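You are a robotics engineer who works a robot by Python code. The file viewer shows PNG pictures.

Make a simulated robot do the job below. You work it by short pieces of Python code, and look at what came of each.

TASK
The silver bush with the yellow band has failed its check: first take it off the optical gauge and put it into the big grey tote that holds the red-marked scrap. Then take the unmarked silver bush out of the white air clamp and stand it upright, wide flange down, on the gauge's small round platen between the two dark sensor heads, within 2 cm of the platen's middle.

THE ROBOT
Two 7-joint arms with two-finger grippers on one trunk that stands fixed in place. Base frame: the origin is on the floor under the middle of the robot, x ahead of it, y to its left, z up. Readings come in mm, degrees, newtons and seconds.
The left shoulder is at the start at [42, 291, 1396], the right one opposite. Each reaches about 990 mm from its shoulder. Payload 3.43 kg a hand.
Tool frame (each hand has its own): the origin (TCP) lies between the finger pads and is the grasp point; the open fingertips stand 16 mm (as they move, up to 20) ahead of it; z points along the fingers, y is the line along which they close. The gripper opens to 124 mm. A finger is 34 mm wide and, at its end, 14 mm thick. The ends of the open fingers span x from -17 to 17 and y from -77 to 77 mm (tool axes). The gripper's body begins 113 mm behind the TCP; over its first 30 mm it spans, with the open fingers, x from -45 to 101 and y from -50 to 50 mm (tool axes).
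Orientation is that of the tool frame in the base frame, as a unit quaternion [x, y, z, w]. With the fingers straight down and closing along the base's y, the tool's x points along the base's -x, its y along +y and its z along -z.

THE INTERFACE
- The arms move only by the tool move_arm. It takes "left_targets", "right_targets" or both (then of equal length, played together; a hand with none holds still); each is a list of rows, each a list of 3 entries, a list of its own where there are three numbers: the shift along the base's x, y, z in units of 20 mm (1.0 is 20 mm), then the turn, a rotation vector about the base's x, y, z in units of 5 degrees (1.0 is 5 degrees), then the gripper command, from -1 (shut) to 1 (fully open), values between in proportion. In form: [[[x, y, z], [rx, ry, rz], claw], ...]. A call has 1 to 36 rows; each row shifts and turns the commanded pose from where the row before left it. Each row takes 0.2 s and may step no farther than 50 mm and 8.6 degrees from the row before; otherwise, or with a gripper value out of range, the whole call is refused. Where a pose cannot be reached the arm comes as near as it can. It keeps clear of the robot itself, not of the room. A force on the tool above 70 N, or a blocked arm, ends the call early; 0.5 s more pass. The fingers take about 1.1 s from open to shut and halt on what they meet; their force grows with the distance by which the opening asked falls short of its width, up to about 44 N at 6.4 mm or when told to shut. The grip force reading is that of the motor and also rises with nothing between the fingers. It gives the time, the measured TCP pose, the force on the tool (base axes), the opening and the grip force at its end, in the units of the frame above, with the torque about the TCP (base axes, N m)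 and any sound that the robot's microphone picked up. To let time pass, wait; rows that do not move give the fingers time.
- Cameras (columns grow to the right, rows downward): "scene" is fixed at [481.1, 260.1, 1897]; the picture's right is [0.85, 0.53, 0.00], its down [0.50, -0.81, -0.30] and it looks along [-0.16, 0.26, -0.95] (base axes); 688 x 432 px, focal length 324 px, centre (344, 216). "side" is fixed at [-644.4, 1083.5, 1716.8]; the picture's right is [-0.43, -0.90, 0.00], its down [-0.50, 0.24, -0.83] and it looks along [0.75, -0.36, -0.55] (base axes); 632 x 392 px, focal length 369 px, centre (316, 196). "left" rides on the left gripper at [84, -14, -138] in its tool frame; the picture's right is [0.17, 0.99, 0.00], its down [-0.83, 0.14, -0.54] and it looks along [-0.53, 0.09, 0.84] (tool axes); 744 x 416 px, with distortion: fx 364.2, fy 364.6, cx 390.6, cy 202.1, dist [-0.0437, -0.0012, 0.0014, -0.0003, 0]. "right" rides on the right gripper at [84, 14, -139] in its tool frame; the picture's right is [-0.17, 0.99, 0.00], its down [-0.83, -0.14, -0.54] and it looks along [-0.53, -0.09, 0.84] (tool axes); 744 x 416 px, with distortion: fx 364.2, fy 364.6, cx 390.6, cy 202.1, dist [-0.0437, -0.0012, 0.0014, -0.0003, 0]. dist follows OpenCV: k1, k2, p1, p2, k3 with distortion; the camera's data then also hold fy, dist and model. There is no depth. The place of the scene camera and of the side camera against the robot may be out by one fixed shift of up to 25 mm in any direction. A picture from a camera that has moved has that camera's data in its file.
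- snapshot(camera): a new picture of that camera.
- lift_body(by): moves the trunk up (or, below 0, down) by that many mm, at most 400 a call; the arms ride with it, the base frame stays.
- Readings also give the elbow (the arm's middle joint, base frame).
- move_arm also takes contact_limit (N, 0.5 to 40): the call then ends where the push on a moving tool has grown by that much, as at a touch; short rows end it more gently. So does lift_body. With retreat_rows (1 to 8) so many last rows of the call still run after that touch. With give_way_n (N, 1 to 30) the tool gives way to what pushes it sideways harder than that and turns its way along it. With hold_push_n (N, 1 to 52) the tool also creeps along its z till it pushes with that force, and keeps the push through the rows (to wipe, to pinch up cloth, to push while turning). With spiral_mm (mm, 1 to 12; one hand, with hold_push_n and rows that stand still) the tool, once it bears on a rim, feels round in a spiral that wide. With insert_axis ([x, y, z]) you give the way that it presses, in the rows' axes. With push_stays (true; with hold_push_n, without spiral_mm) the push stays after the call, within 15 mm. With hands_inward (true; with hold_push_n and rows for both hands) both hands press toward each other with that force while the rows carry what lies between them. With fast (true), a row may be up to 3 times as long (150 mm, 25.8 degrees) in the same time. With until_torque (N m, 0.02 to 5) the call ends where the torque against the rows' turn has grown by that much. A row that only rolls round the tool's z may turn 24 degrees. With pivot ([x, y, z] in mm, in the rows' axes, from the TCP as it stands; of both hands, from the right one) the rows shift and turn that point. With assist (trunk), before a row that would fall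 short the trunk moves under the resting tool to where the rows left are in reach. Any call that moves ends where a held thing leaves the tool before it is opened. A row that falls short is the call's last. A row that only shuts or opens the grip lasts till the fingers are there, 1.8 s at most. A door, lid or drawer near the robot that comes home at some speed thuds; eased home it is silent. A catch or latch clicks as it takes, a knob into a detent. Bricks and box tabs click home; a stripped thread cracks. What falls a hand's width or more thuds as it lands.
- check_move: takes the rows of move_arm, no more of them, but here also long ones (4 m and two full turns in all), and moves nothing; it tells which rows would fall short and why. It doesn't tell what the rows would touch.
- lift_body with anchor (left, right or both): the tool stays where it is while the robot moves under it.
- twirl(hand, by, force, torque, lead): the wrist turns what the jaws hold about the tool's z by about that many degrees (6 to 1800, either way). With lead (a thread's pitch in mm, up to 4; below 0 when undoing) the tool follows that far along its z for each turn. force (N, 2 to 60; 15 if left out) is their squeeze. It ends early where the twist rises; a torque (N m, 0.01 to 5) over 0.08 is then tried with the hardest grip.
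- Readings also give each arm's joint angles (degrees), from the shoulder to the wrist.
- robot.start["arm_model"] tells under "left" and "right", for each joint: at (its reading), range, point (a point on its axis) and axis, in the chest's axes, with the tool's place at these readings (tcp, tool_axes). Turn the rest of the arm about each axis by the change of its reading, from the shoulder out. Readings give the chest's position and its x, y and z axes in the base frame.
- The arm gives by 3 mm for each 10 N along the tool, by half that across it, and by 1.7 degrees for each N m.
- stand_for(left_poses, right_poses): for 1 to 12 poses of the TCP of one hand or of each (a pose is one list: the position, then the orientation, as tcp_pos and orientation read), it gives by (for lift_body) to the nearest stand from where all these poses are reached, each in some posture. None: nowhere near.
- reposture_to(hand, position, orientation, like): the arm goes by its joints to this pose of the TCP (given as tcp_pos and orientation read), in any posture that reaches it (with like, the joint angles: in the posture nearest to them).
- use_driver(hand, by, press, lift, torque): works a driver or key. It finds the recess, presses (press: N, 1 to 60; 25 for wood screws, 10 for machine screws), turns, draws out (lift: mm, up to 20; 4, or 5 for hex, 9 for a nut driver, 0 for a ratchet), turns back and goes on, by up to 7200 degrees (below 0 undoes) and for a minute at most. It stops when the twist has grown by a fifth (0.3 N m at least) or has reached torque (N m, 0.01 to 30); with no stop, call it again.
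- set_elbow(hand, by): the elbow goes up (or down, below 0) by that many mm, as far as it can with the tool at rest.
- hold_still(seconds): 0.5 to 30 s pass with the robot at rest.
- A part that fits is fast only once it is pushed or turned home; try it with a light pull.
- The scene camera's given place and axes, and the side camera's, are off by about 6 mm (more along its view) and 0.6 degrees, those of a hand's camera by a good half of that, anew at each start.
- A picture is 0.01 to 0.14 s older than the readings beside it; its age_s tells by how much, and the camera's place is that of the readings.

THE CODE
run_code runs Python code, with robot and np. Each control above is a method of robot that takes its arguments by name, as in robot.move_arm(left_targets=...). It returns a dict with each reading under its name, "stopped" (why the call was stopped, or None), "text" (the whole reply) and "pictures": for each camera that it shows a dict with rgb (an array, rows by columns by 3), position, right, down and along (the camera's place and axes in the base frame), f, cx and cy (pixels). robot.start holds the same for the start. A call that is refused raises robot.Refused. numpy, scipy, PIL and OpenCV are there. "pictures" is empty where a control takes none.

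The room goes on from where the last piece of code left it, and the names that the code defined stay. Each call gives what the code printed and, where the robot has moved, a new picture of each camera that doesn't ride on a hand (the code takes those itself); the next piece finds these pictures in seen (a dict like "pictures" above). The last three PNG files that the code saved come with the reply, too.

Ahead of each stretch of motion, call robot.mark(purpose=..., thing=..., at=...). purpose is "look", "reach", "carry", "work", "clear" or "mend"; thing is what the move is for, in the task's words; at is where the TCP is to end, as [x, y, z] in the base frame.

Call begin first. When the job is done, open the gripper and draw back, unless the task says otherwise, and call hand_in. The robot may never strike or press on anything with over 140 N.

Request:
begin()

```text
The code runs in /workdir/runs/start0.
time: 0.0
left_tcp_pos: [344.4, 420.3, 1445.9]
left_orientation: [-0.001, 1.0, 0.0, 0.0]
left_force: [0.3, 0.2, 0.3]
left_ft_torque: [0.02, -0.02, -0.02]
left_opening: 124.0
left_finger_force: 0.0
left_joint angles: [19.7, 146.5, 22.7, 112.6, -80.7, 60.3, 128.8]
left_elbow: [55.8, 495.7, 1724.4]
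right_tcp_pos: [351.1, 38.4, 1332.6]
right_orientation: [0.0, 1.0, 0.0, 0.001]
right_force: [0.1, 0.3, 0.2]
right_ft_torque: [-0.03, -0.01, 0.01]
right_opening: 124.0
right_finger_force: 0.1
right_joint angles: [159.1, -1.1, -100.9, 104.2, -61.8, 47.3, -157.5]
right_elbow: [280.8, -251.7, 1698.2]
trunk travel left (down, up): [-542.0, 49.0]
chest position: [23.3, 0.7, 1401.4]
chest axes: [[0.9577, -0.0002, -0.2878], [0.0002, 1.0, 0.0], [0.2878, -0.0001, 0.9577]]
at 0 s; pictures: scene, side
```

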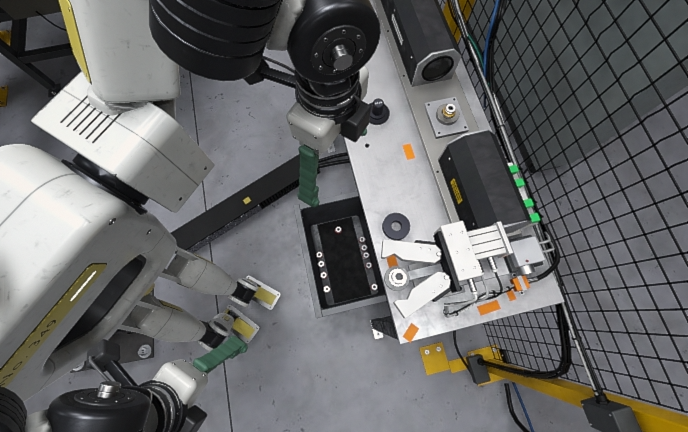

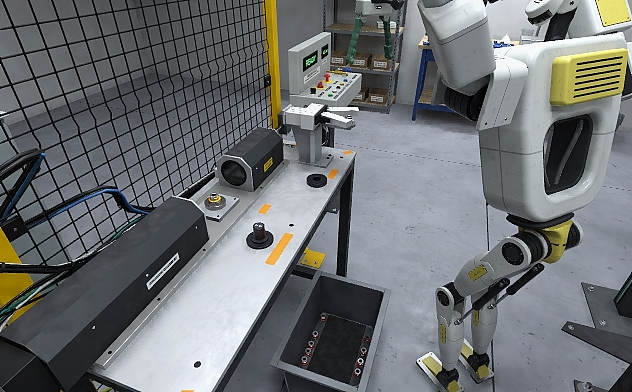

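```python
from PIL import Image
import cv2, json
print(robot.start.keys())
print(robot.start['arm_model'])
P={}
for c in ['scene','side','left','right']:
    r=robot.snapshot(camera=c)
    P[c]=r['pictures'][c]
    print(c,{k:v for k,v in P[c].items() if k!='rgb'})
def crop(p,box,s,name):
    im=Image.fromarray(np.asarray(p['rgb']).astype('uint8')).crop(box)
    im=im.resize((int(im.width*s),int(im.height*s)),Image.BICUBIC); im.save(name)
crop(P['scene'],(280,60,580,360),4,'a.png')
crop(P['left'],(0,0,744,416),2,'b.png')
crop(P['right'],(0,0,744,416),2,'c.png')
```

```text
dict_keys(['stopped', 'text', 'time', 'left_tcp_pos', 'left_orientation', 'left_force', 'left_ft_torque', 'left_opening', 'left_finger_force', 'left_joint angles', 'left_elbow', 'right_tcp_pos', 'right_orientation', 'right_force', 'right_ft_torque', 'right_opening', 'right_finger_force', 'right_joint angles', 'right_elbow', 'trunk travel left (down, up)', 'chest position', 'chest axes', 'pictures', 'arm_model'])
{'left': {'at': [19.66, 146.53, 22.66, 112.56, -80.68, 60.29, 128.76], 'range': [[-66.0, 170.0], [-23.0, 147.0], [-147.0, 147.0], [2.0, 144.0], [-84.0, 84.0], [-115.0, 115.0], [-172.0, 172.0]], 'point': [[20.0, 216.1, 0.0], [20.0, 291.0, 0.0], [-12.4, 354.6, 90.7], [-62.4, 492.9, 318.7], [171.2, 365.5, 395.0], [224.5, 419.9, 369.5], [240.3, 419.9, 316.9]], 'axis': [[0.0, -1.0, 0.0], [0.9417, 0.0, 0.3365], [0.2807, -0.5516, -0.7855], [0.534, 0.7697, -0.3497], [-0.0468, -0.3861, -0.9213], [-0.7466, 0.6263, -0.2245], [-0.2883, -0.0004, 0.9575]], 'slides': [False, False, False, False, False, False, False], 'tcp': [295.1, 420.0, 134.9], 'tool_axes': [[-0.9575, 0.0002, -0.2883], [0.0001, 1.0, 0.0005], [0.2883, 0.0004, -0.9575]]}, 'right': {'at': [159.11, -1.1, -100.95, 104.19, -61.78, 47.32, -157.54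], 'range': [[-66.0, 170.0], [-23.0, 147.0], [-147.0, 147.0], [2.0, 144.0], [-84.0, 84.0], [-115.0, 115.0], [-172.0, 172.0]], 'point': [[20.0, -216.0, 0.0], [20.0, -291.0, 0.0], [61.1, -288.7, 107.8], [162.6, -252.0, 356.7], [196.6, 16.6, 299.4], [264.5, 39.1, 263.0], [280.4, 39.1, 210.4]], 'axis': [[0.0, -1.0, 0.0], [0.9343, 0.0, -0.3565], [0.3565, 0.0192, 0.9341], [-0.9186, 0.1899, 0.3466], [0.3874, 0.2593, 0.8847], [-0.3655, 0.9242, -0.1109], [0.2889, -0.0006, -0.9573]], 'slides': [False, False, False, False, False, False, False], 'tcp': [335.3, 39.0, 28.5], 'tool_axes': [[-0.9573, 0.0001, -0.2889], [0.0003, 1.0, -0.0005], [0.2889, -0.0006, -0.9573]]}}
scene {'position': array([ 481.1,  260.1, 1897. ]), 'right': array([0.8497, 0.5272, 0.    ]), 'down': array([ 0.5029, -0.8106, -0.3001]), 'along': array([-0.1582,  0.255 , -0.9539]), 'f': 324.4, 'cx': 344.0, 'cy': 216.0, 'age_s': 0.035}
side {'position': array([-644.4, 1083.5, 1716.8]), 'right': array([-0.4278, -0.9039,  0.    ]), 'down': array([-0.4984,  0.2358, -0.8343]), 'along': array([ 0.7541, -0.3569, -0.5514]), 'f': 368.9, 'cx': 316.0, 'cy': 196.0, 'age_s': 0.037}
left {'position': array([ 261.5,  404.5, 1587.1]), 'right': array([-1.658e-01,  9.862e-01, -3.000e-04]), 'down': array([0.8302, 0.1398, 0.5397]), 'along': array([ 0.5322,  0.0893, -0.8419]), 'f': 364.2, 'cx': 390.6, 'cy': 202.1, 'fy': 364.6, 'dist': array([-0.0437, -0.0012,  0.0014, -0.0003,  0.    ]), 'model': 'radial', 'age_s': 0.038}
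right {'position': array([ 268.4,   54.4, 1471.4]), 'right': array([0.1647, 0.9863, 0.    ]), 'down': array([ 0.83  , -0.1386,  0.5403]), 'along': array([ 0.5329, -0.0889, -0.8415]), 'f': 364.2, 'cx': 390.6, 'cy': 202.1, 'fy': 364.6, 'dist': array([-0.0437, -0.0012,  0.0014, -0.0003,  0.    ]), 'model': 'radial', 'age_s': 0.016}
at 0 s; pictures: a.png, b.png, c.png
```

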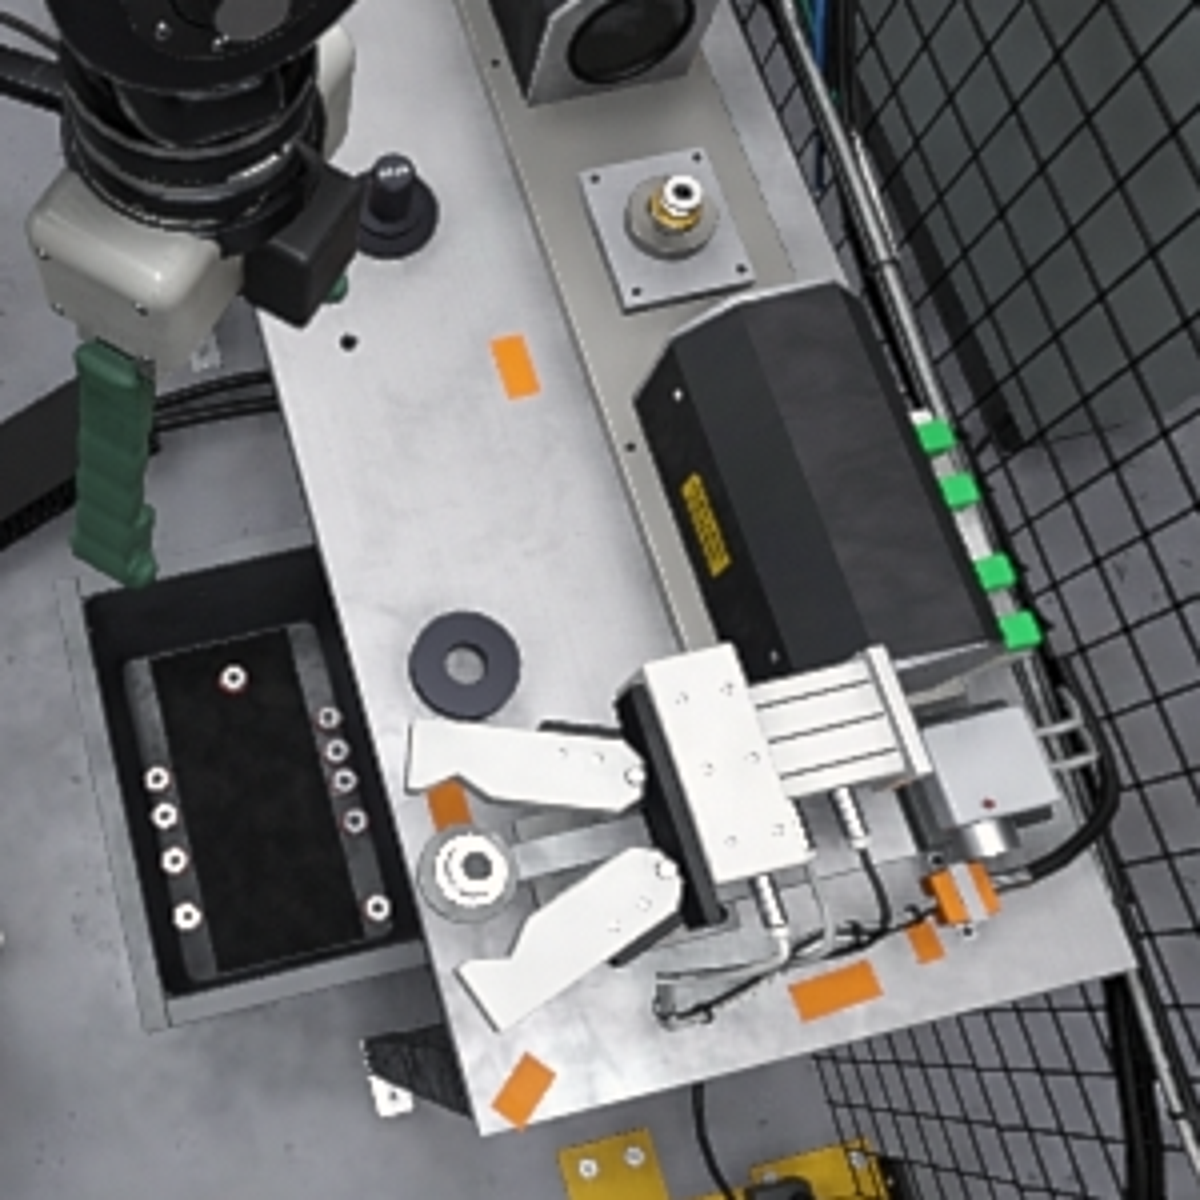

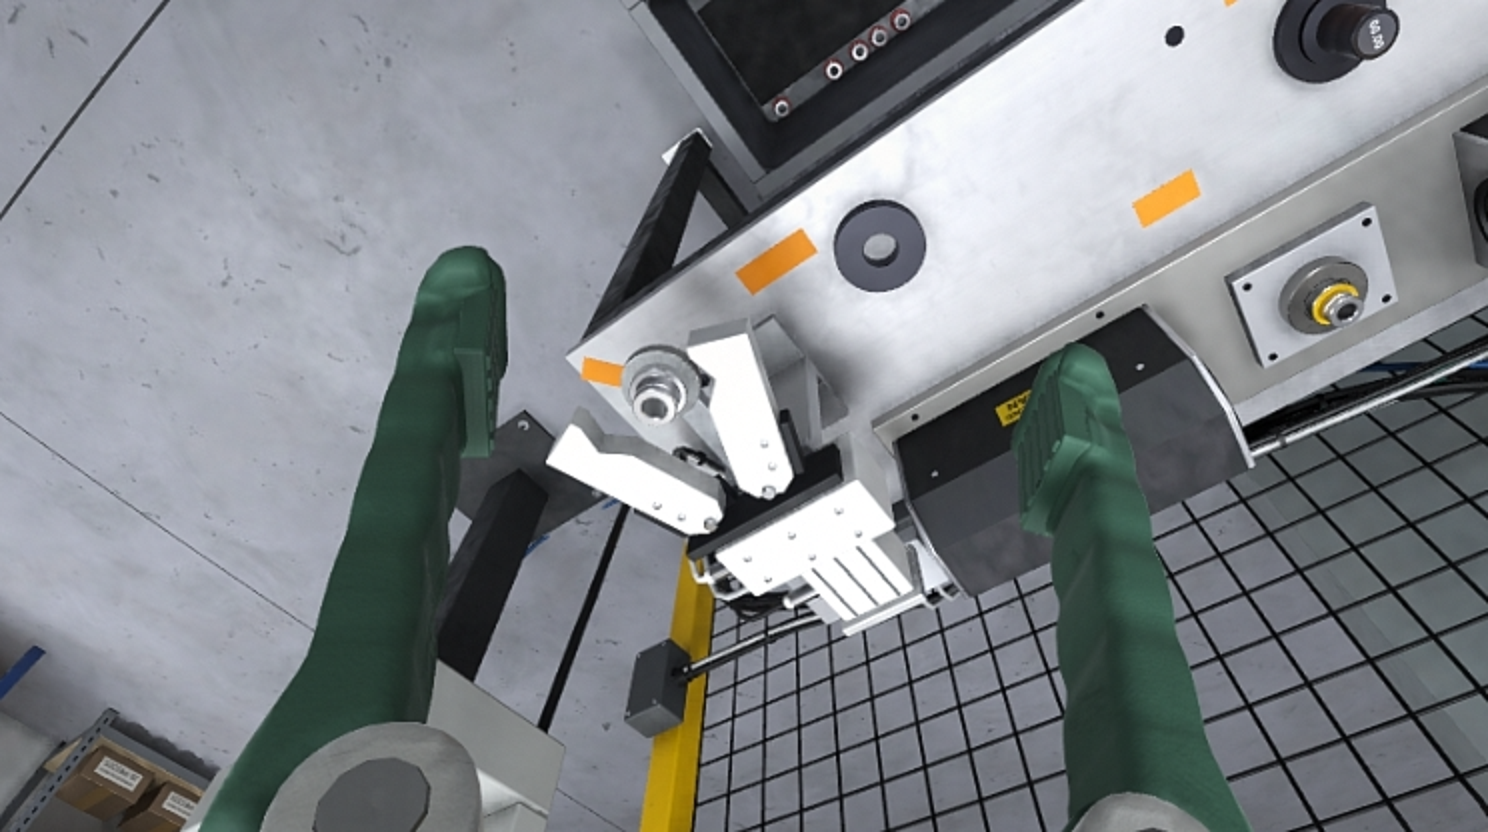

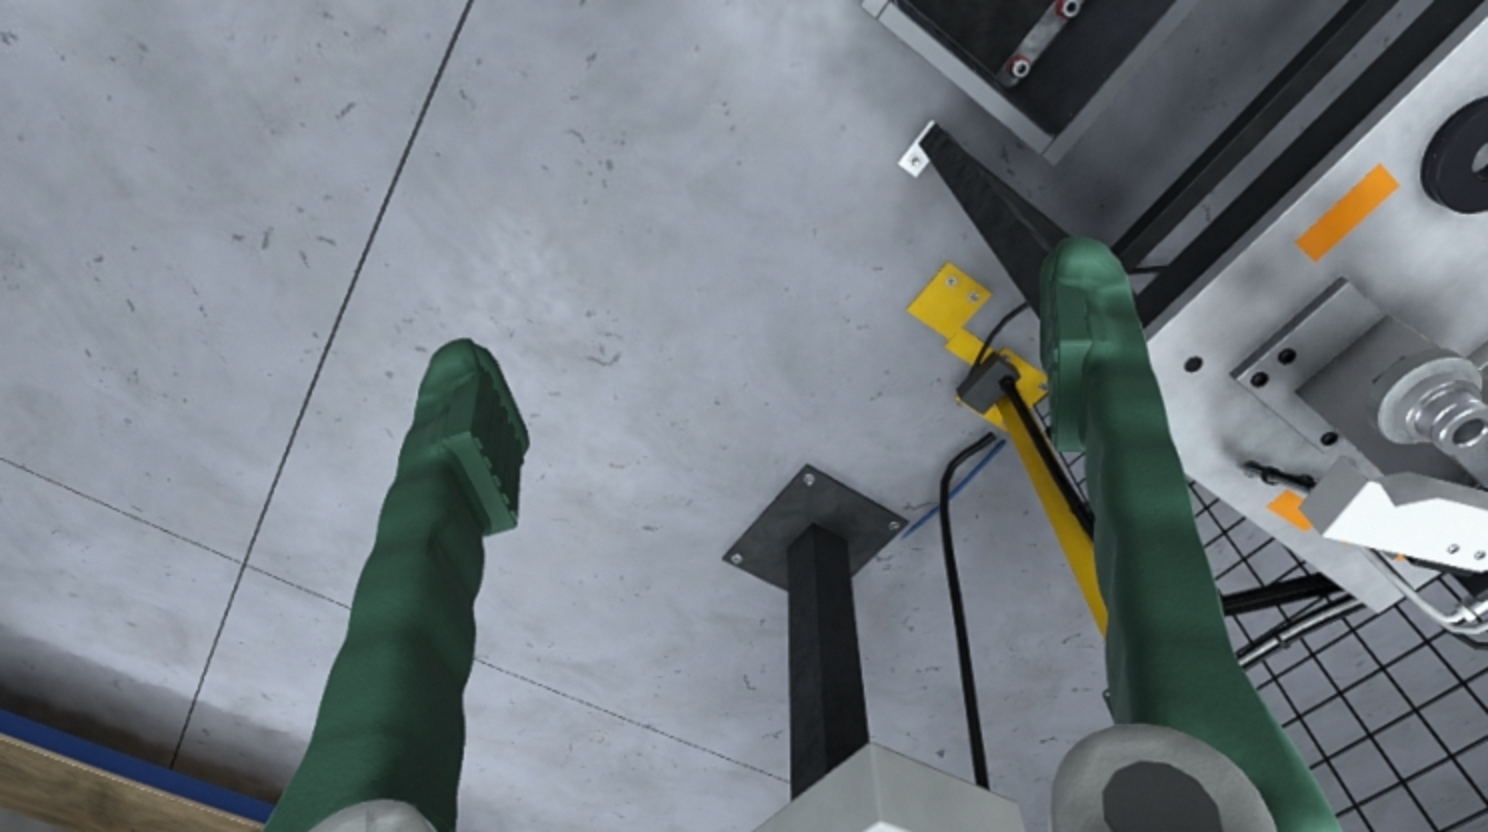

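```python
def panel(items,name,cols=None):
    ims=[]
    from PIL import ImageDraw
    for p,(cx,cy),h,s in items:
        box=(cx-h,cy-h,cx+h,cy+h)
        im=Image.fromarray(np.asarray(p['rgb']).astype('uint8')).crop(box).resize((2*h*s,2*h*s),Image.BICUBIC)
        d=ImageDraw.Draw(im)
        for v in range((cx-h)//10*10+10,cx+h,10):
            X=(v+.5-box[0])*s; d.line([(X,0),(X,8)],fill='red'); d.text((X+2,8),str(v),fill='red')
        for v in range((cy-h)//10*10+10,cy+h,10):
            Y=(v+.5-box[1])*s; d.line([(0,Y),(8,Y)],fill='red'); d.text((10,Y-4),str(v),fill='red')
        ims.append(im)
    cols=cols or len(ims)
    W=max(i.width for i in ims);H=max(i.height for i in ims)
    rows=(len(ims)+cols-1)//cols
    out=Image.new('RGB',(W*cols,H*rows))
    for k,i in enumerate(ims): out.paste(i,(k%cols*W,k//cols*H))
    out.save(name)
panel([(P['scene'],(448,113),30,10),(P['side'],(215,203),30,10),(P['left'],(662,148),30,10)],'a.png')
panel([(P['scene'],(397,277),30,10),(P['side'],(340,118),30,10),(P['left'],(329,195),30,10),(P['right'],(714,205),30,10)],'b.png',2)
crop(P['side'],(150,20,450,392),4,'c.png')
```

```text
at 0 s; pictures: a.png, b.png, c.png
```

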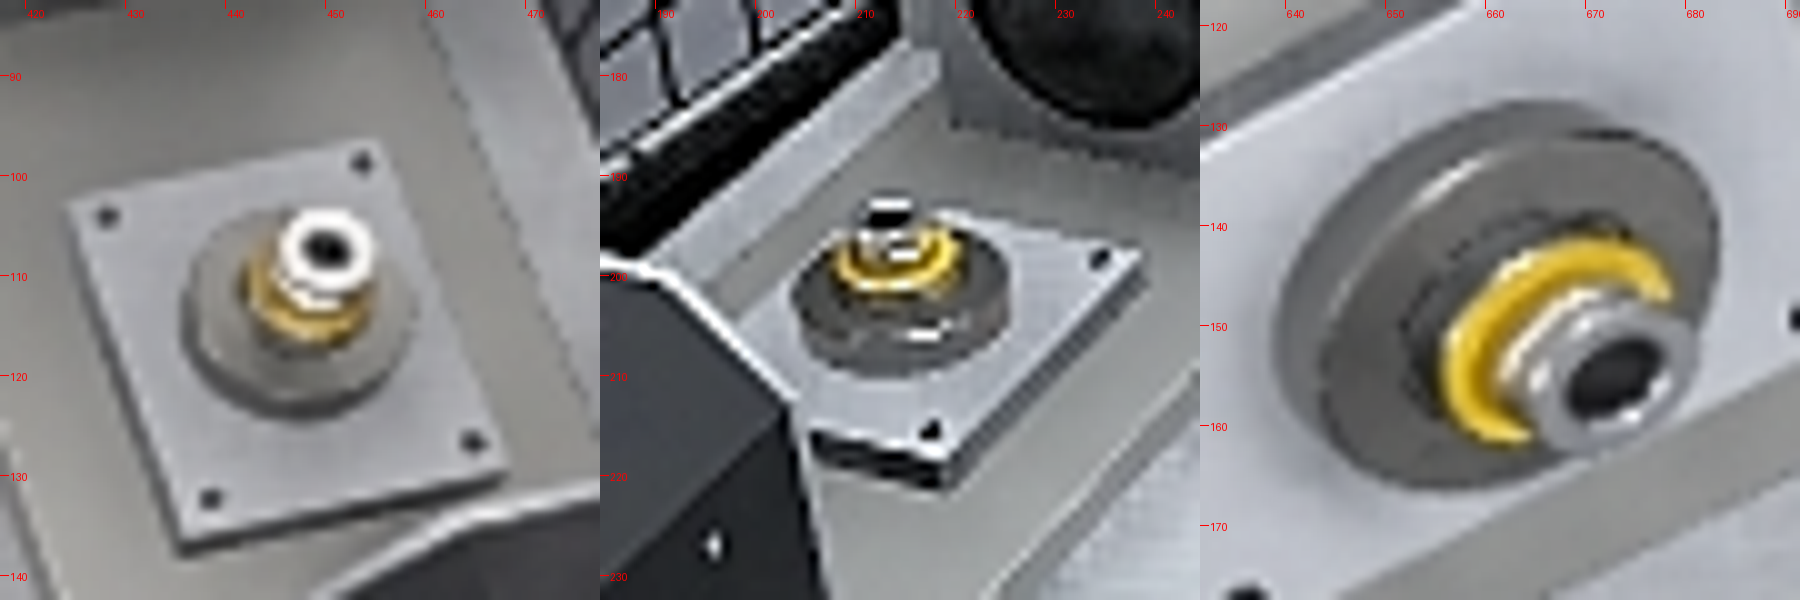

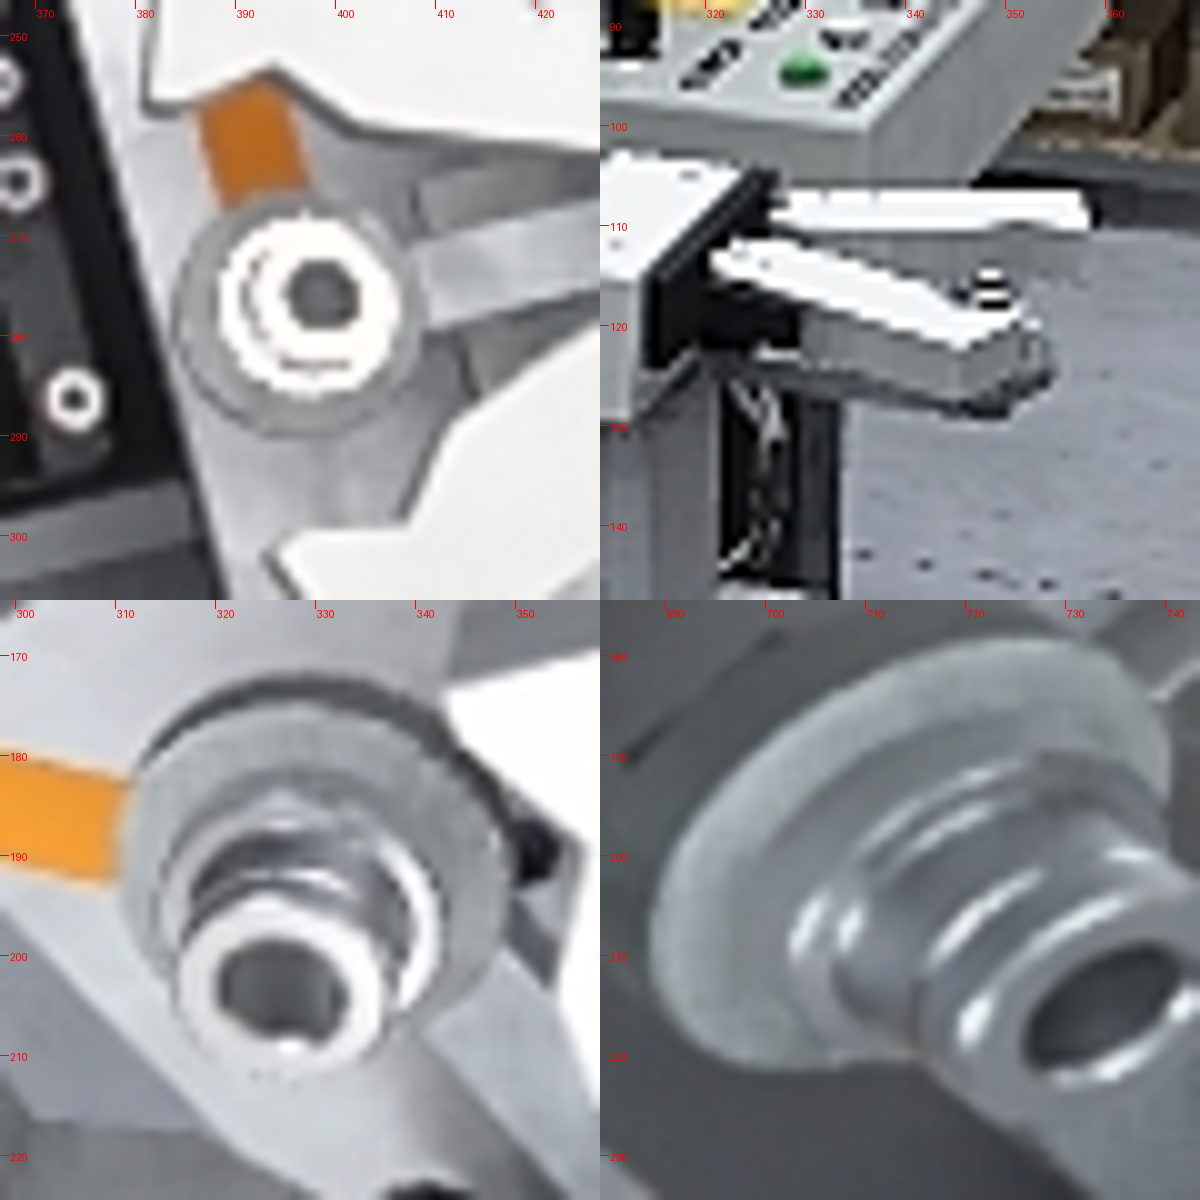

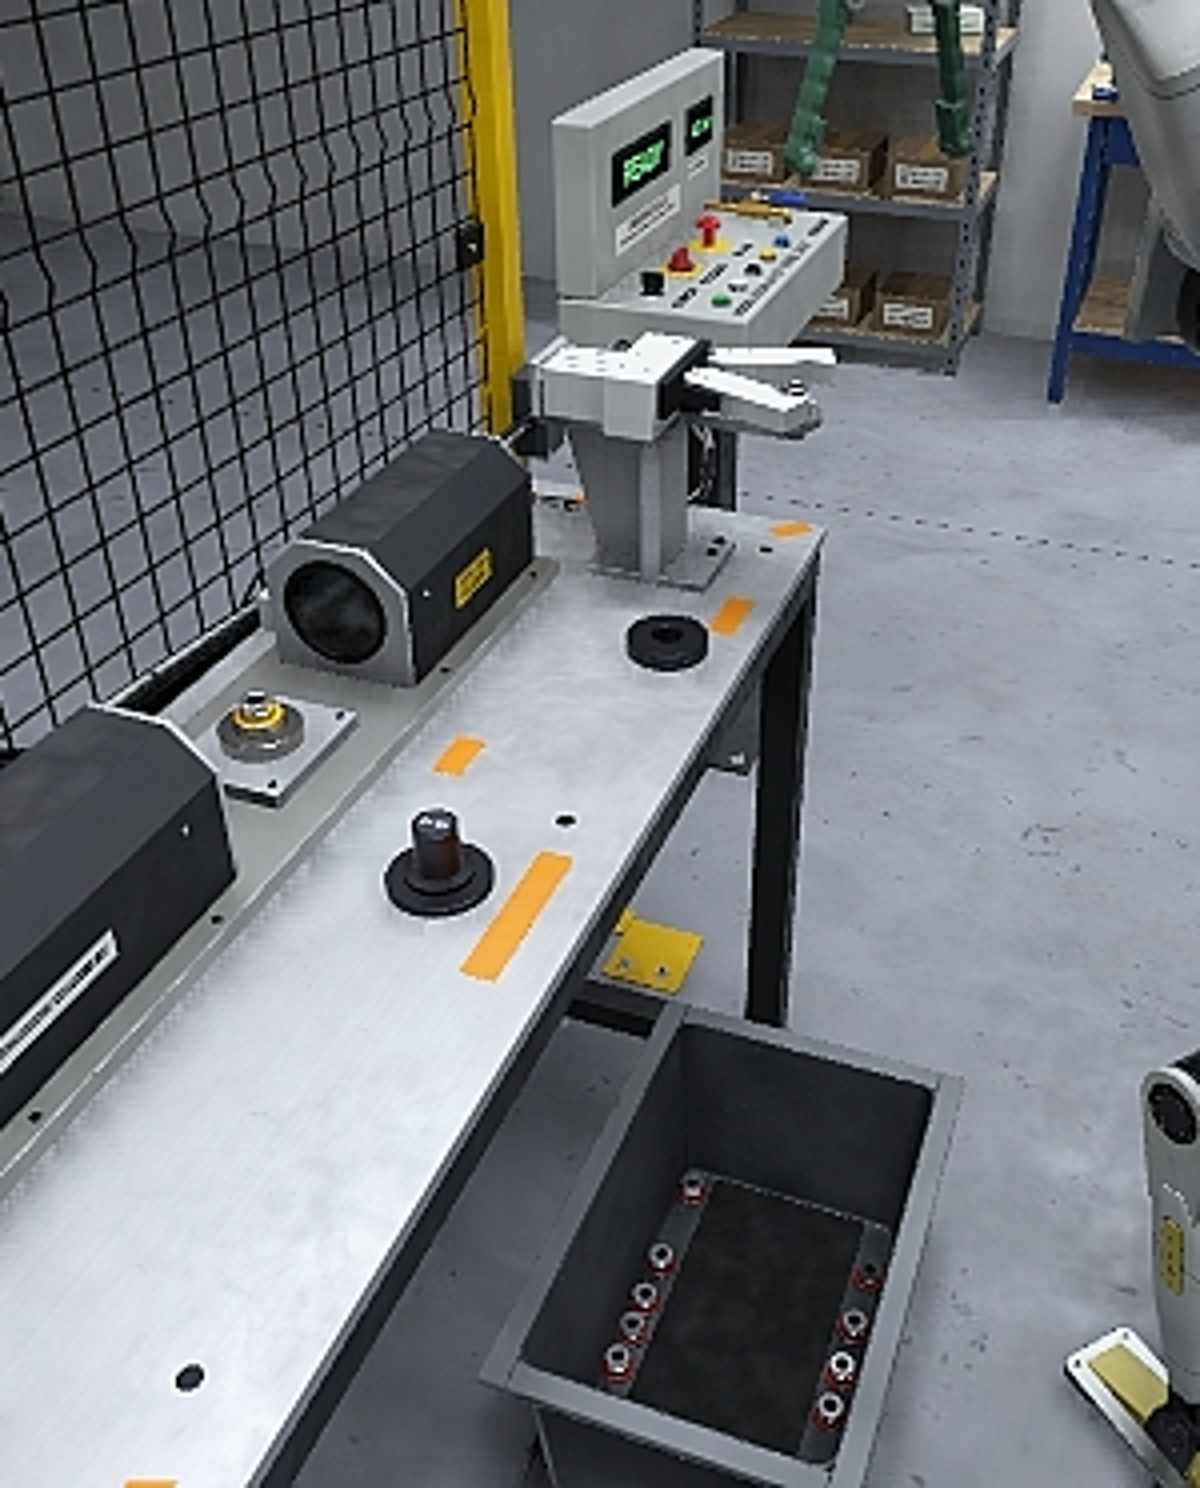

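```python
from scipy.spatial.transform import Rotation as R
from scipy.optimize import least_squares
def Rm(p): return np.array([p['right'],p['down'],p['along']],float)
def Kd(p): return np.array([[p['f'],0,p['cx']],[0,p.get('fy',p['f']),p['cy']],[0,0,1]]),np.array(p.get('dist',np.zeros(5)),float)
def ray(p,uv):
    K,d=Kd(p); n=cv2.undistortPoints(np.array([[uv]],float),K,d)[0,0]
    v=Rm(p).T@np.array([n[0],n[1],1]); return np.array(p['position'],float),v/np.linalg.norm(v)
def proj(p,X):
    X=np.atleast_2d(np.array(X,float)); K,d=Kd(p)
    c=(X-p['position'])@Rm(p).T
    return cv2.projectPoints(c,np.zeros(3),np.zeros(3),K,d)[0][:,0].squeeze()
def tri(obs):
    A=np.zeros((3,3));b=np.zeros(3)
    for p,uv in obs:
        o,v=ray(p,uv);M=np.eye(3)-np.outer(v,v);A+=M;b+=M@o
    X=np.linalg.solve(A,b)
    return X,[np.round(proj(p,X)-uv,1) for p,uv in obs]
def onz(p,uv,z):
    o,v=ray(p,uv);return o+v*(z-o[2])/v[2]
np.set_printoptions(precision=1,suppress=True,linewidth=160)
pts={
'ytop':dict(scene=(450,107.3),side=(213.3,193.7),left=(673,155)),
'utop':dict(scene=(398.7,275.8),side=(348.6,116.3),left=(326.6,203.2),right=(734,215.5)),
'h1':dict(scene=(428.2,104),side=(217.5,215.5),left=(683.3,110.8)),
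'h2':dict(scene=(438.5,132.3),side=(234.5,198.4),left=(623.2,143.4)),
'h3':dict(scene=(453.7,98.7),left=(692.7,149.2)),
'h4':dict(scene=(464.8,126.6),left=(636.2,178.2)),
'hole':dict(scene=(366.7,145.2),side=(291,224.8),left=(587,17.5)),
'ring':dict(scene=(395.8,225.5),side=(316.4,178.3),left=(439.8,123.3)),
'corner':dict(scene=(400.2,343.5),side=(356.3,151.8),left=(283,178)),
'post':dict(scene=(378.3,102.5),side=(258.3,225.3),left=(688,16.5)),
's1':dict(scene=(373.9,286.3),side=(322.7,316),left=(390.3,53.8),right=(510.2,34)),
's2':dict(scene=(368.2,264.6),side=(315,333),left=(416.8,35),right=(535,3.5)),
's5':dict(scene=(361.5,238.8),side=(304,358.5),left=(450.5,10)),
'toteNR':dict(scene=(315.5,317.5),side=(390.5,289.5),right=(431,3)),
'toteFR':dict(side=(317,270),right=(527,82)),
'jawtip':dict(scene=(404.6,317),left=(273,230.5),right=(661.5,268.5)),
'foot':dict(scene=(377.8,334),right=(457.3,80)),
'yb1':dict(scene=(426.5,351.7),side=(305.7,260.3),right=(475.3,140.5)),
'yb2':dict(scene=(438,348.5),side=(315,262),right=(487,148)),
}
for k,o in pts.items(): print(k,*tri([(P[c],uv) for c,uv in o.items()]))
def adj(p,x):
    q=dict(p); Q=R.from_rotvec(np.radians(x[3:6])).as_matrix()
    q['position']=p['position']+x[:3]
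    for k in ['right','down','along']: q[k]=Q@p[k]
    return q
cams=['scene','side','left','right']
names=list(pts)
X0=np.array([tri([(P[c],uv) for c,uv in pts[k].items()])[0] for k in names])
def un(x):
    C={}
    for i,c in enumerate(cams):
        d=x[6*i:6*i+6].copy()
        if i<2: d[:3]+=x[24:27]
        C[c]=adj(P[c],d)
    return C,x[27:].reshape(-1,3)
def res(x):
    C,X=un(x);r=[]
    for k,Xi in zip(names,X):
        for c,uv in pts[k].items(): r+=list((proj(C[c],Xi)-uv)/0.5)
    for i in range(4):
        s=1 if i<2 else .55
        r+=list(x[6*i:6*i+3]/(5*s))+list(x[6*i+3:6*i+6]/(.4*s))
    r+=list(x[24:27]/12)
    return r
s=least_squares(res,np.r_[np.zeros(27),X0.ravel()],loss='soft_l1')
C,X=un(s.x);print(s.x[:24].reshape(4,6).round(2),s.x[24:27],s.cost)
for k,o in pts.items(): print(k,*tri([(C[c],uv) for c,uv in o.items()]))
```

```text
ytop [ 437.   947.5 1036.8] [array([-0.9,  4.8]), array([1.6, 1.2]), array([12.4,  3.6])]
utop [ 535.6  379.8 1180. ] [array([-4.4,  7.1]), array([1.1, 1.1]), array([11.9,  2.2]), array([9.6, 5.7])]
h1 [368.8 955.6 995.1] [array([-0.8,  4.6]), array([1.4, 1. ]), array([11.9,  2.7])]
h2 [444.7 878.7 995.3] [array([-0.9,  4.8]), array([1.3, 0.7]), array([11.3,  2.6])]
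h3 [ 429.9 1016.5  992.4] [array([-1.4,  5.3]), array([10.7,  1.3])]
h4 [ 504.1  933.7 1000.4] [array([-2. ,  5.3]), array([9.9, 2.3])]
hole [265.5 739.3 959.7] [array([-1.3,  4.2]), array([1.5, 0.4]), array([11.7,  2.6])]
ring [474.1 546.  979.4] [array([-2.3,  4.2]), array([1.5, 0. ]), array([10.3,  3.8])]
corner [639.3 270.5 963.4] [array([-3.9,  3.8]), array([ 0.6, -0.5]), array([8.7, 2.9])]
post [ 233.3  858.6 1018.7] [array([-1.2,  4.4]), array([1.3, 0.8]), array([12.9,  3.1])]
s1 [537.4 469.5  38. ] [array([-1.7,  4. ]), array([2.3, 0.8]), array([4.9, 0. ]), array([4.2, 2. ])]
s2 [448.9 557.1  46.5] [array([-1.5,  3.8]), array([2.5, 1.2]), array([ 4.4, -0.1]), array([5.1, 2.4])]
s5 [341.1 671.1  59.8] [array([-0.6,  2.7]), array([ 2. , -0.1]), array([6.4, 0.9])]
toteNR [367.3 176.6 279. ] [array([-1.1,  3. ]), array([1.4, 1. ]), array([6.5, 0.5])]
toteFR [652.4 452.  273.8] [array([2. , 1.4]), array([2.7, 2.9])]
jawtip [ 585.8  309.3 1187.4] [array([-5.2,  7.8]), array([10.6,  0.8]), array([7.5, 2.5])]
foot [ 702.1  280.3 -120.2] [array([0.2, 1.9]), array([ 1.9, -1.8])]
yb1 [964.5 347.7  14.8] [array([2.6, 1.6]), array([6.8, 3.6]), array([8.5, 3.9])]
yb2 [967.3 360.8  46.2] [array([-5.8,  3.4]), array([-4.6, -1.3]), array([ 1.5, -0.5])]
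[[-1.2 -3.  -1.3 -0.3 -0.2 -0.2]
 [ 0.6  0.8  0.3 -0.3  0.3  0.3]
 [-1.3  0.8 -0.1  0.1  0.1  0.3]
 [ 1.6 -0.2  0.4  0.1 -0.1 -0.4]] [ -3.8 -22.4  -5.5] 53.52403256718211
ytop [ 432.4  931.9 1029.8] [array([ 0.1, -0. ]), array([0.3, 0.2]), array([0.4, 0.3])]
utop [ 533.4  367.5 1177.6] [array([-0.1,  0.1]), array([-0.1, -0.2]), array([ 0.7, -0.4]), array([-1.,  0.])]
h1 [364.2 939.7 988.3] [array([ 0.1, -0. ]), array([-0., -0.]), array([-0. , -0.2])]
h2 [440.4 863.5 987.9] [array([0.2, 0.1]), array([-0. , -0.1]), array([ 0.1, -0.5])]
h3 [426.1 998.5 991.2] [array([-0. ,  0.1]), array([0.2, 0. ])]
h4 [501.7 923.3 990.9] [array([-0.,  0.]), array([0.1, 0. ])]
hole [261.5 723.8 952.8] [array([ 0. , -0.1]), array([-0.1, -0. ]), array([-0.3, -0.1])]
ring [472.  531.4 969.5] [array([-0.1, -0.3]), array([0.2, 0.2]), array([-0.1,  0.7])]
corner [642.2 253.1 949.2] [array([-0.3, -0.1]), array([-0.3,  0. ]), array([-0.5,  0. ])]
post [ 229.1  842.4 1012.8] [array([-0.2, -0.1]), array([-0.2, -0.1]), array([-0.5,  0.2])]
s1 [536.5 455.9  31.8] [array([-0. ,  0.4]), array([-0. , -0.1]), array([ 0.4, -0.2]), array([ 0.1, -0.2])]
s2 [447.6 543.5  41.6] [array([0. , 0.2]), array([0.1, 0.1]), array([-0.2, -0.2]), array([0.7, 0. ])]
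s5 [338.  653.4  43.3] [array([0. , 0.1]), array([0.2, 0. ]), array([0.3, 0. ])]
toteNR [366.3 158.3 277. ] [array([0.5, 0. ]), array([ 0.1, -0.1]), array([-0.2, -0.7])]
toteFR [647.7 440.8 276.2] [array([-0., -0.]), array([-0. , -0.1])]
jawtip [ 584.1  298.1 1188.4] [array([0.1, 0.1]), array([-0.2, -0. ]), array([ 0.3, -0.4])]
foot [681.7 252.1   4.2] [array([-0. , -0.4]), array([-0.3,  0.4])]
yb1 [967.2 326.9   3.9] [array([ 4.1, -1.2]), array([6. , 2.5]), array([3.9, 2.5])]
yb2 [968.7 339.9  38.2] [array([-4.4,  0.6]), array([-5.2, -2.6]), array([-3.1, -1.9])]
at 0 s; pictures: none, as the robot has not moved
```

```python
for k in ['yb1','yb2']: pts.pop(k)
names=list(pts)
X0=np.array([tri([(P[c],uv) for c,uv in pts[k].items()])[0] for k in names])
s=least_squares(res,np.r_[np.zeros(27),X0.ravel()],loss='soft_l1')
C,X=un(s.x);print(s.x[:24].reshape(4,6).round(2),s.x[24:27],s.cost)
for k,Xi in zip(names,X): print(k,Xi)
print('tote rim scene',[onz(C['scene'],uv,277) for uv in [(315.5,317.5),(294.5,205.5)]])
print('tote rim side',[onz(C['side'],uv,277) for uv in [(390.5,289.5),(317,270),(270,365),(383,292.5),(320.5,275.5),(280,360)]])
print('mat scene',[onz(C['scene'],uv,20) for uv in [(317,224.5),(352,217),(370,297),(334,303.5)]])
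print('scrap',[onz(C['scene'],uv,42) for uv in [(338.2,229.2),(319,254.5),(321,264),(323.5,275),(326.5,289),(361.5,238.8),(368.2,264.6),(373.9,286.3)]])
print('edge',[onz(C['scene'],uv,951) for uv in [(400.2,343.5),(358.5,196),(345,140)]],[onz(C['side'],uv,951) for uv in [(356.3,151.8),(212,391)]])
print('jaws',[onz(C['scene'],uv,1188) for uv in [(382,256.5),(386,256.3),(393.7,252.5),(402,258.5),(434,262),(394.5,302),(396.5,300),(407.5,299.3),(412,289.5),(436,272)]])
print('console',tri([(C['side'],(336,100.3)),(C['right'],(441,412))]))
print('heads',tri([(C['side'],(252,161)),(C['left'],(589,171)),(C['scene'],(447.5,142))]))
print('floor',onz(C['side'],(421,361),30), onz(C['scene'],(280,295),30))
crop(P['scene'],(285,190,395,325),8,'a.png')
crop(P['side'],(260,260,400,392),8,'b.png')
def Q(yaw,tilt=0,tiltdir=0):
    # fingers down; yaw: azimuth of the side opposite to the camera; tilt: fingers lean toward azimuth tiltdir
    r=R.from_euler('z',yaw,degrees=True)*R.from_quat([0,1,0,0])
    a=np.radians(tiltdir); ax=np.array([np.sin(a),-np.cos(a),0])
    return R.from_rotvec(ax*np.radians(tilt))*r
for yaw in [0,45,90]:
  for pos in [(432,932,1025),(533,367,1172),(270,450,50),(270,450,150)]:
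    r=robot.stand_for(left_poses=[list(map(float,list(pos)+list(Q(yaw).as_quat())))])
    print(yaw,pos,r['text'])
```

```text
[[-1.3 -3.2 -1.  -0.3 -0.2 -0.2]
 [ 0.6  0.9  0.1 -0.3  0.3  0.3]
 [-1.4  0.7 -0.1  0.1  0.1  0.3]
 [ 1.8 -0.1  0.3  0.1 -0.1 -0.4]] [ -4.  -22.4  -5.7] 12.939292655764131
ytop [ 432.2  931.6 1029.4]
utop [ 532.8  367.2 1178.8]
h1 [364.1 939.6 988.4]
h2 [440.6 863.4 988.2]
h3 [426.  998.4 991.1]
h4 [501.5 923.2 991. ]
hole [261.2 723.9 953.1]
ring [471.4 531.4 969. ]
corner [642.5 253.4 948.7]
post [ 228.6  842.5 1013.2]
s1 [536.5 455.6  32.5]
s2 [447.6 543.3  41.6]
s5 [337.9 653.   43.8]
toteNR [367.  158.5 277.3]
toteFR [647.2 440.8 277.1]
jawtip [ 584.2  298.1 1188.3]
foot [681.6 253.2   1. ]
tote rim scene [array([364.4, 157.2, 277. ]), array([-36.3, 570.3, 277. ])]
tote rim side [array([366.4, 158.8, 277. ]), array([647. , 440.7, 277. ]), array([232.6, 850.7, 277. ]), array([365.7, 204.7, 277. ]), array([602.6, 441. , 277. ]), array([236.4, 805.2, 277. ])]
mat scene [array([ 64.4, 594.9,  20. ]), array([218.5, 744.7,  20. ]), array([546.9, 396.8,  20. ]), array([393.9, 261.3,  20. ])]
scrap [array([191.2, 631.9,  42. ]), array([176.6, 446.4,  42. ]), array([216. , 406.4,  42. ]), array([261.7, 361.6,  42. ]), array([317.7, 305.2,  42. ]), array([337.6, 654. ,  42. ]), array([447. , 544.5,  42. ]), array([535.4, 456.5,  42. ])]
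edge [array([642.5, 253.2, 951. ]), array([328.5, 559.3, 951. ]), array([191. , 703.6, 951. ])] [array([639.3, 253.4, 951. ]), array([-185.6, 1077.8,  951. ])]
jaws [array([ 481.5,  383.3, 1188. ]), array([ 488.7,  388.3, 1188. ]), array([ 499. ,  404.4, 1188. ]), array([ 520.8,  402.3, 1188. ]), array([ 583.6,  432. , 1188. ]), array([ 551.3,  313.5, 1188. ]), array([ 552.9,  319.3, 1188. ]), array([ 571.9,  332.6, 1188. ]), array([ 570.4,  355.4, 1188. ]), array([ 597.,  415., 1188.])]
console (array([1293.5,   16.7,  953.4]), [array([-0.2, -0.4]), array([-0.3, -1. ])])
heads (array([ 475.9,  772.3, 1089.2]), [array([2.1, 2.2]), array([6.1, 8.5]), array([-1.9,  1.2])])
floor [ 92.8 131.7  30. ] [113.2 142.1  30. ]
0 (432, 932, 1025) by: None
0 (533, 367, 1172) by: 0.0
0 (270, 450, 50) by: -500.0
0 (270, 450, 150) by: -500.0
45 (432, 932, 1025) by: None
45 (533, 367, 1172) by: 0.0
45 (270, 450, 50) by: -500.0
45 (270, 450, 150) by: -500.0
90 (432, 932, 1025) by: None
90 (533, 367, 1172) by: 0.0
90 (270, 450, 50) by: -500.0
90 (270, 450, 150) by: -500.0
at 0 s; pictures: scene, side, a.png, b.png
```

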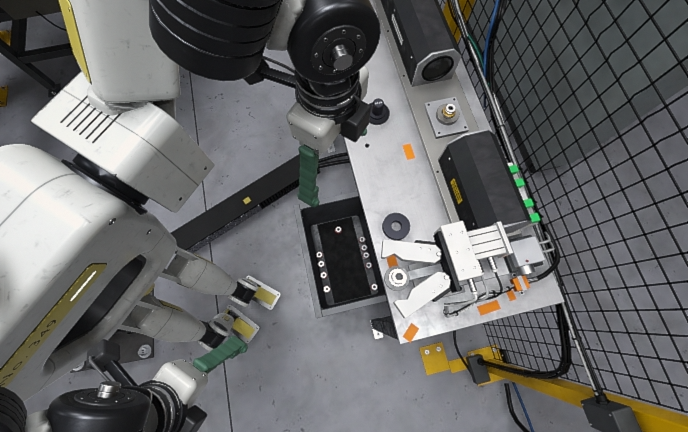

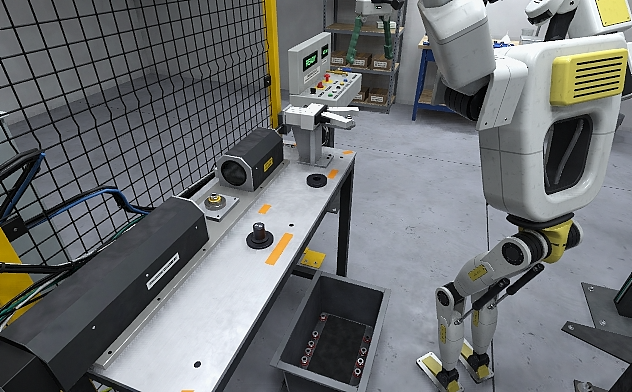

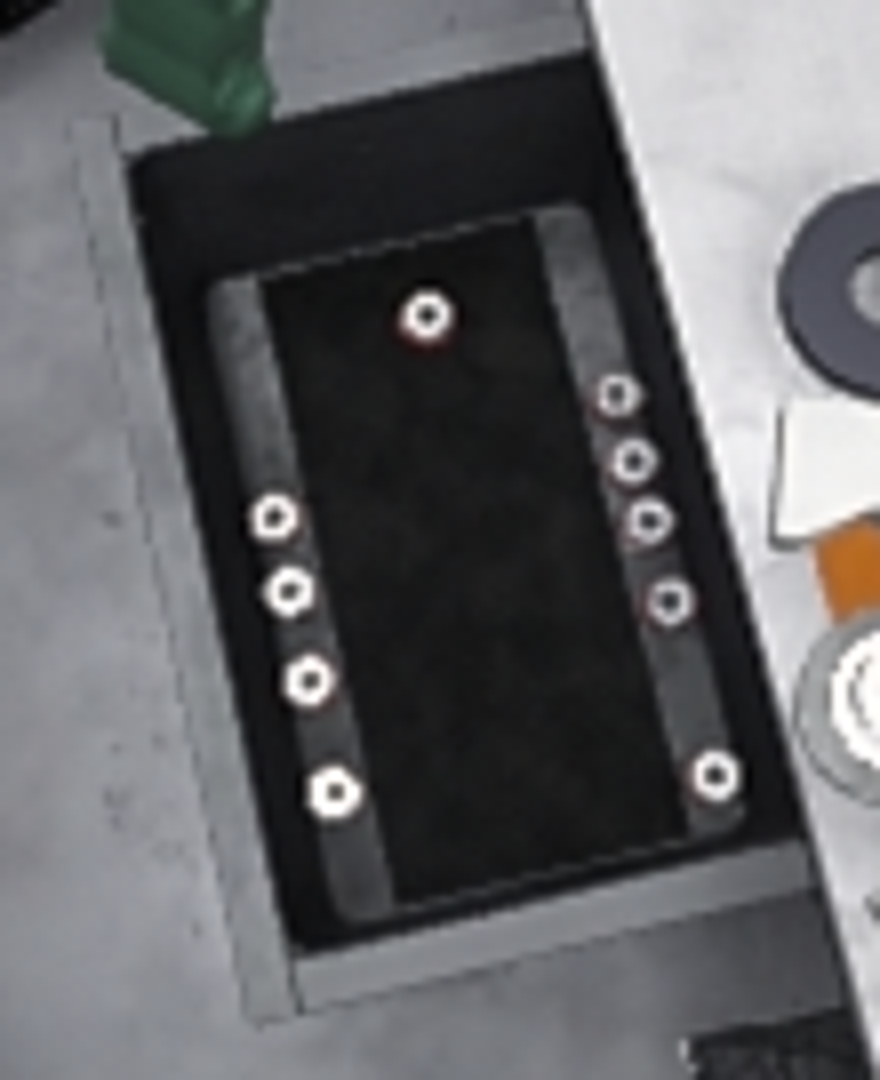

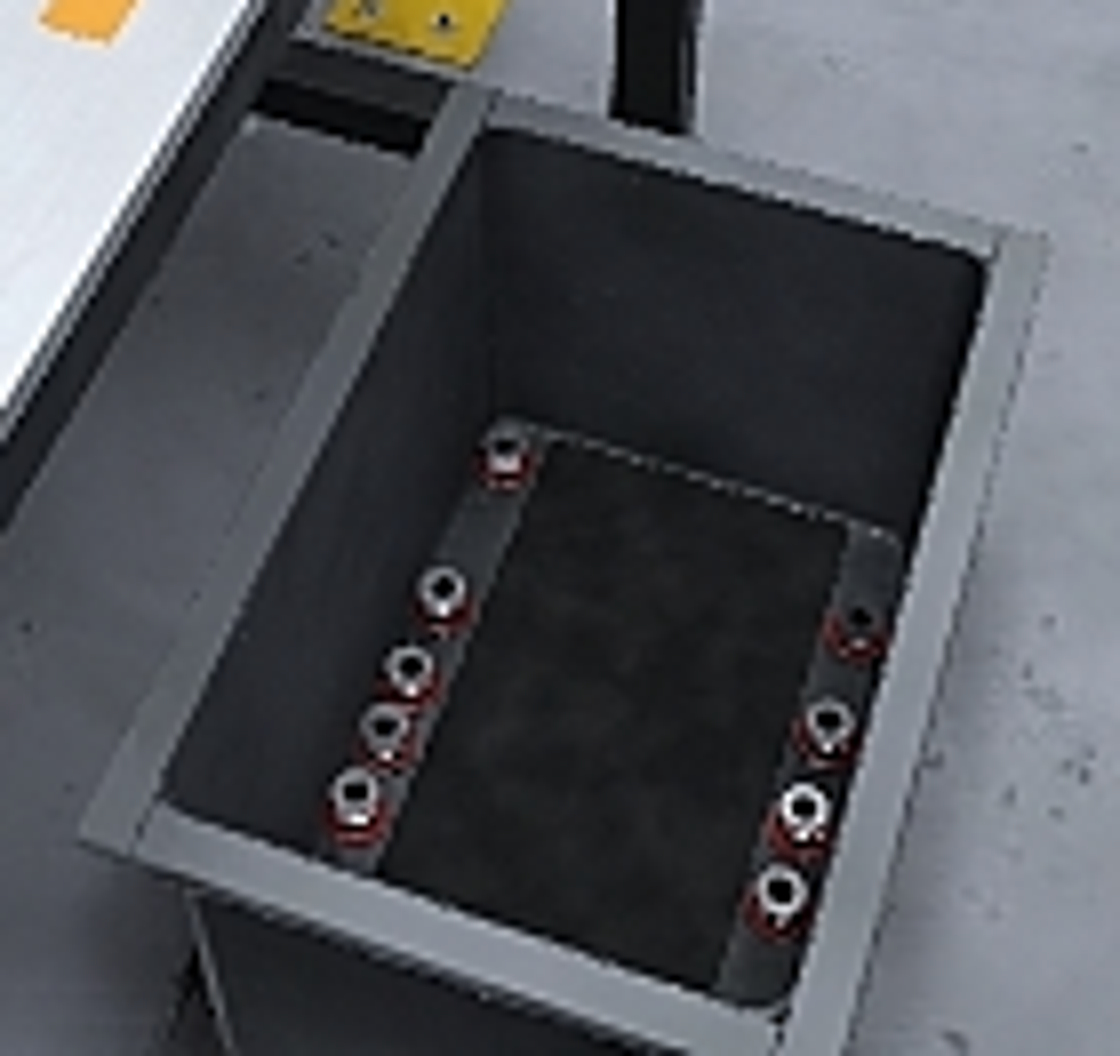

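```python
AM=robot.start['arm_model']
S=robot.start
def fk(q,hand='left',st=None):
    st=st or S
    m=AM[hand];T=np.eye(4);pts_=[]
    for i in range(7):
        a=np.array(m['axis'][i]);a=a/np.linalg.norm(a);p=np.array(m['point'][i])
        pts_.append((T@np.r_[p,1])[:3])
        Rr=R.from_rotvec(a*np.radians(q[i]-m['at'][i])).as_matrix()
        M=np.eye(4);M[:3,:3]=Rr;M[:3,3]=p-Rr@p;T=T@M
    tcp=(T@np.r_[m['tcp'],1])[:3];ax=T[:3,:3]@np.array(m['tool_axes']).T
    Cx=np.array(st['chest axes']).T;c=np.array(st['chest position'])
    return c+Cx@tcp,Cx@ax,np.array([c+Cx@p for p in pts_])
print(fk(S['left_joint angles']))
def cur(st=None,h='left'):
    st=st or S
    return np.array(st[h+'_tcp_pos'],float),R.from_quat(st[h+'_orientation'])
def row(dp,dr,g): return [list(map(float,np.array(dp)/20)),list(map(float,np.degrees(dr.as_rotvec())/5)),float(g)]
def chk(wps):
    p,r=cur();rows=[]
    for p1,r1 in wps:
        rows.append(row(np.array(p1)-p,r1*r.inv(),1));p,r=np.array(p1),r1
    return robot.check_move(left_targets=rows)
for t in [15,20,25,30,35,45]:
  for yaw in [45,58]:
    r=robot.stand_for(left_poses=[list(map(float,[432,932,1022]+list(Q(yaw,t,yaw).as_quat())))])
    c=chk([((400,880,1130),Q(yaw,t,yaw)),((432,932,1022),Q(yaw,t,yaw))])
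    print(t,yaw,r['text'],'|',c['text'])
print(c.keys())
```

```text
(array([ 344.6,  420.5, 1445.8]), array([[-1.,  0.,  0.],
       [ 0.,  1.,  0.],
       [-0.,  0., -1.]]), array([[  42.5,  216.8, 1395.6],
       [  42.5,  291.7, 1395.6],
       [  37.5,  355.3, 1491.8],
       [  55.1,  493.7, 1724.5],
       [ 300.7,  366. , 1730.5],
       [ 344.4,  420.4, 1690.7],
       [ 344.4,  420.4, 1635.8]]))
15 45 by: -100.0 | every row is in reach
15 58 by: -100.0 | every row is in reach
20 45 by: -100.0 | every row is in reach
20 58 by: -100.0 | every row is in reach
25 45 by: -100.0 | every row is in reach
25 58 by: -200.0 | every row is in reach
30 45 by: -200.0 | every row is in reach
30 58 by: -200.0 | every row is in reach
35 45 by: -200.0 | every row is in reach
35 58 by: -100.0 | every row is in reach
45 45 by: -100.0 | every row is in reach
45 58 by: -100.0 | every row is in reach
dict_keys(['stopped', 'text', 'every row is in reach', 'pictures'])
at 0 s; pictures: scene, side
```

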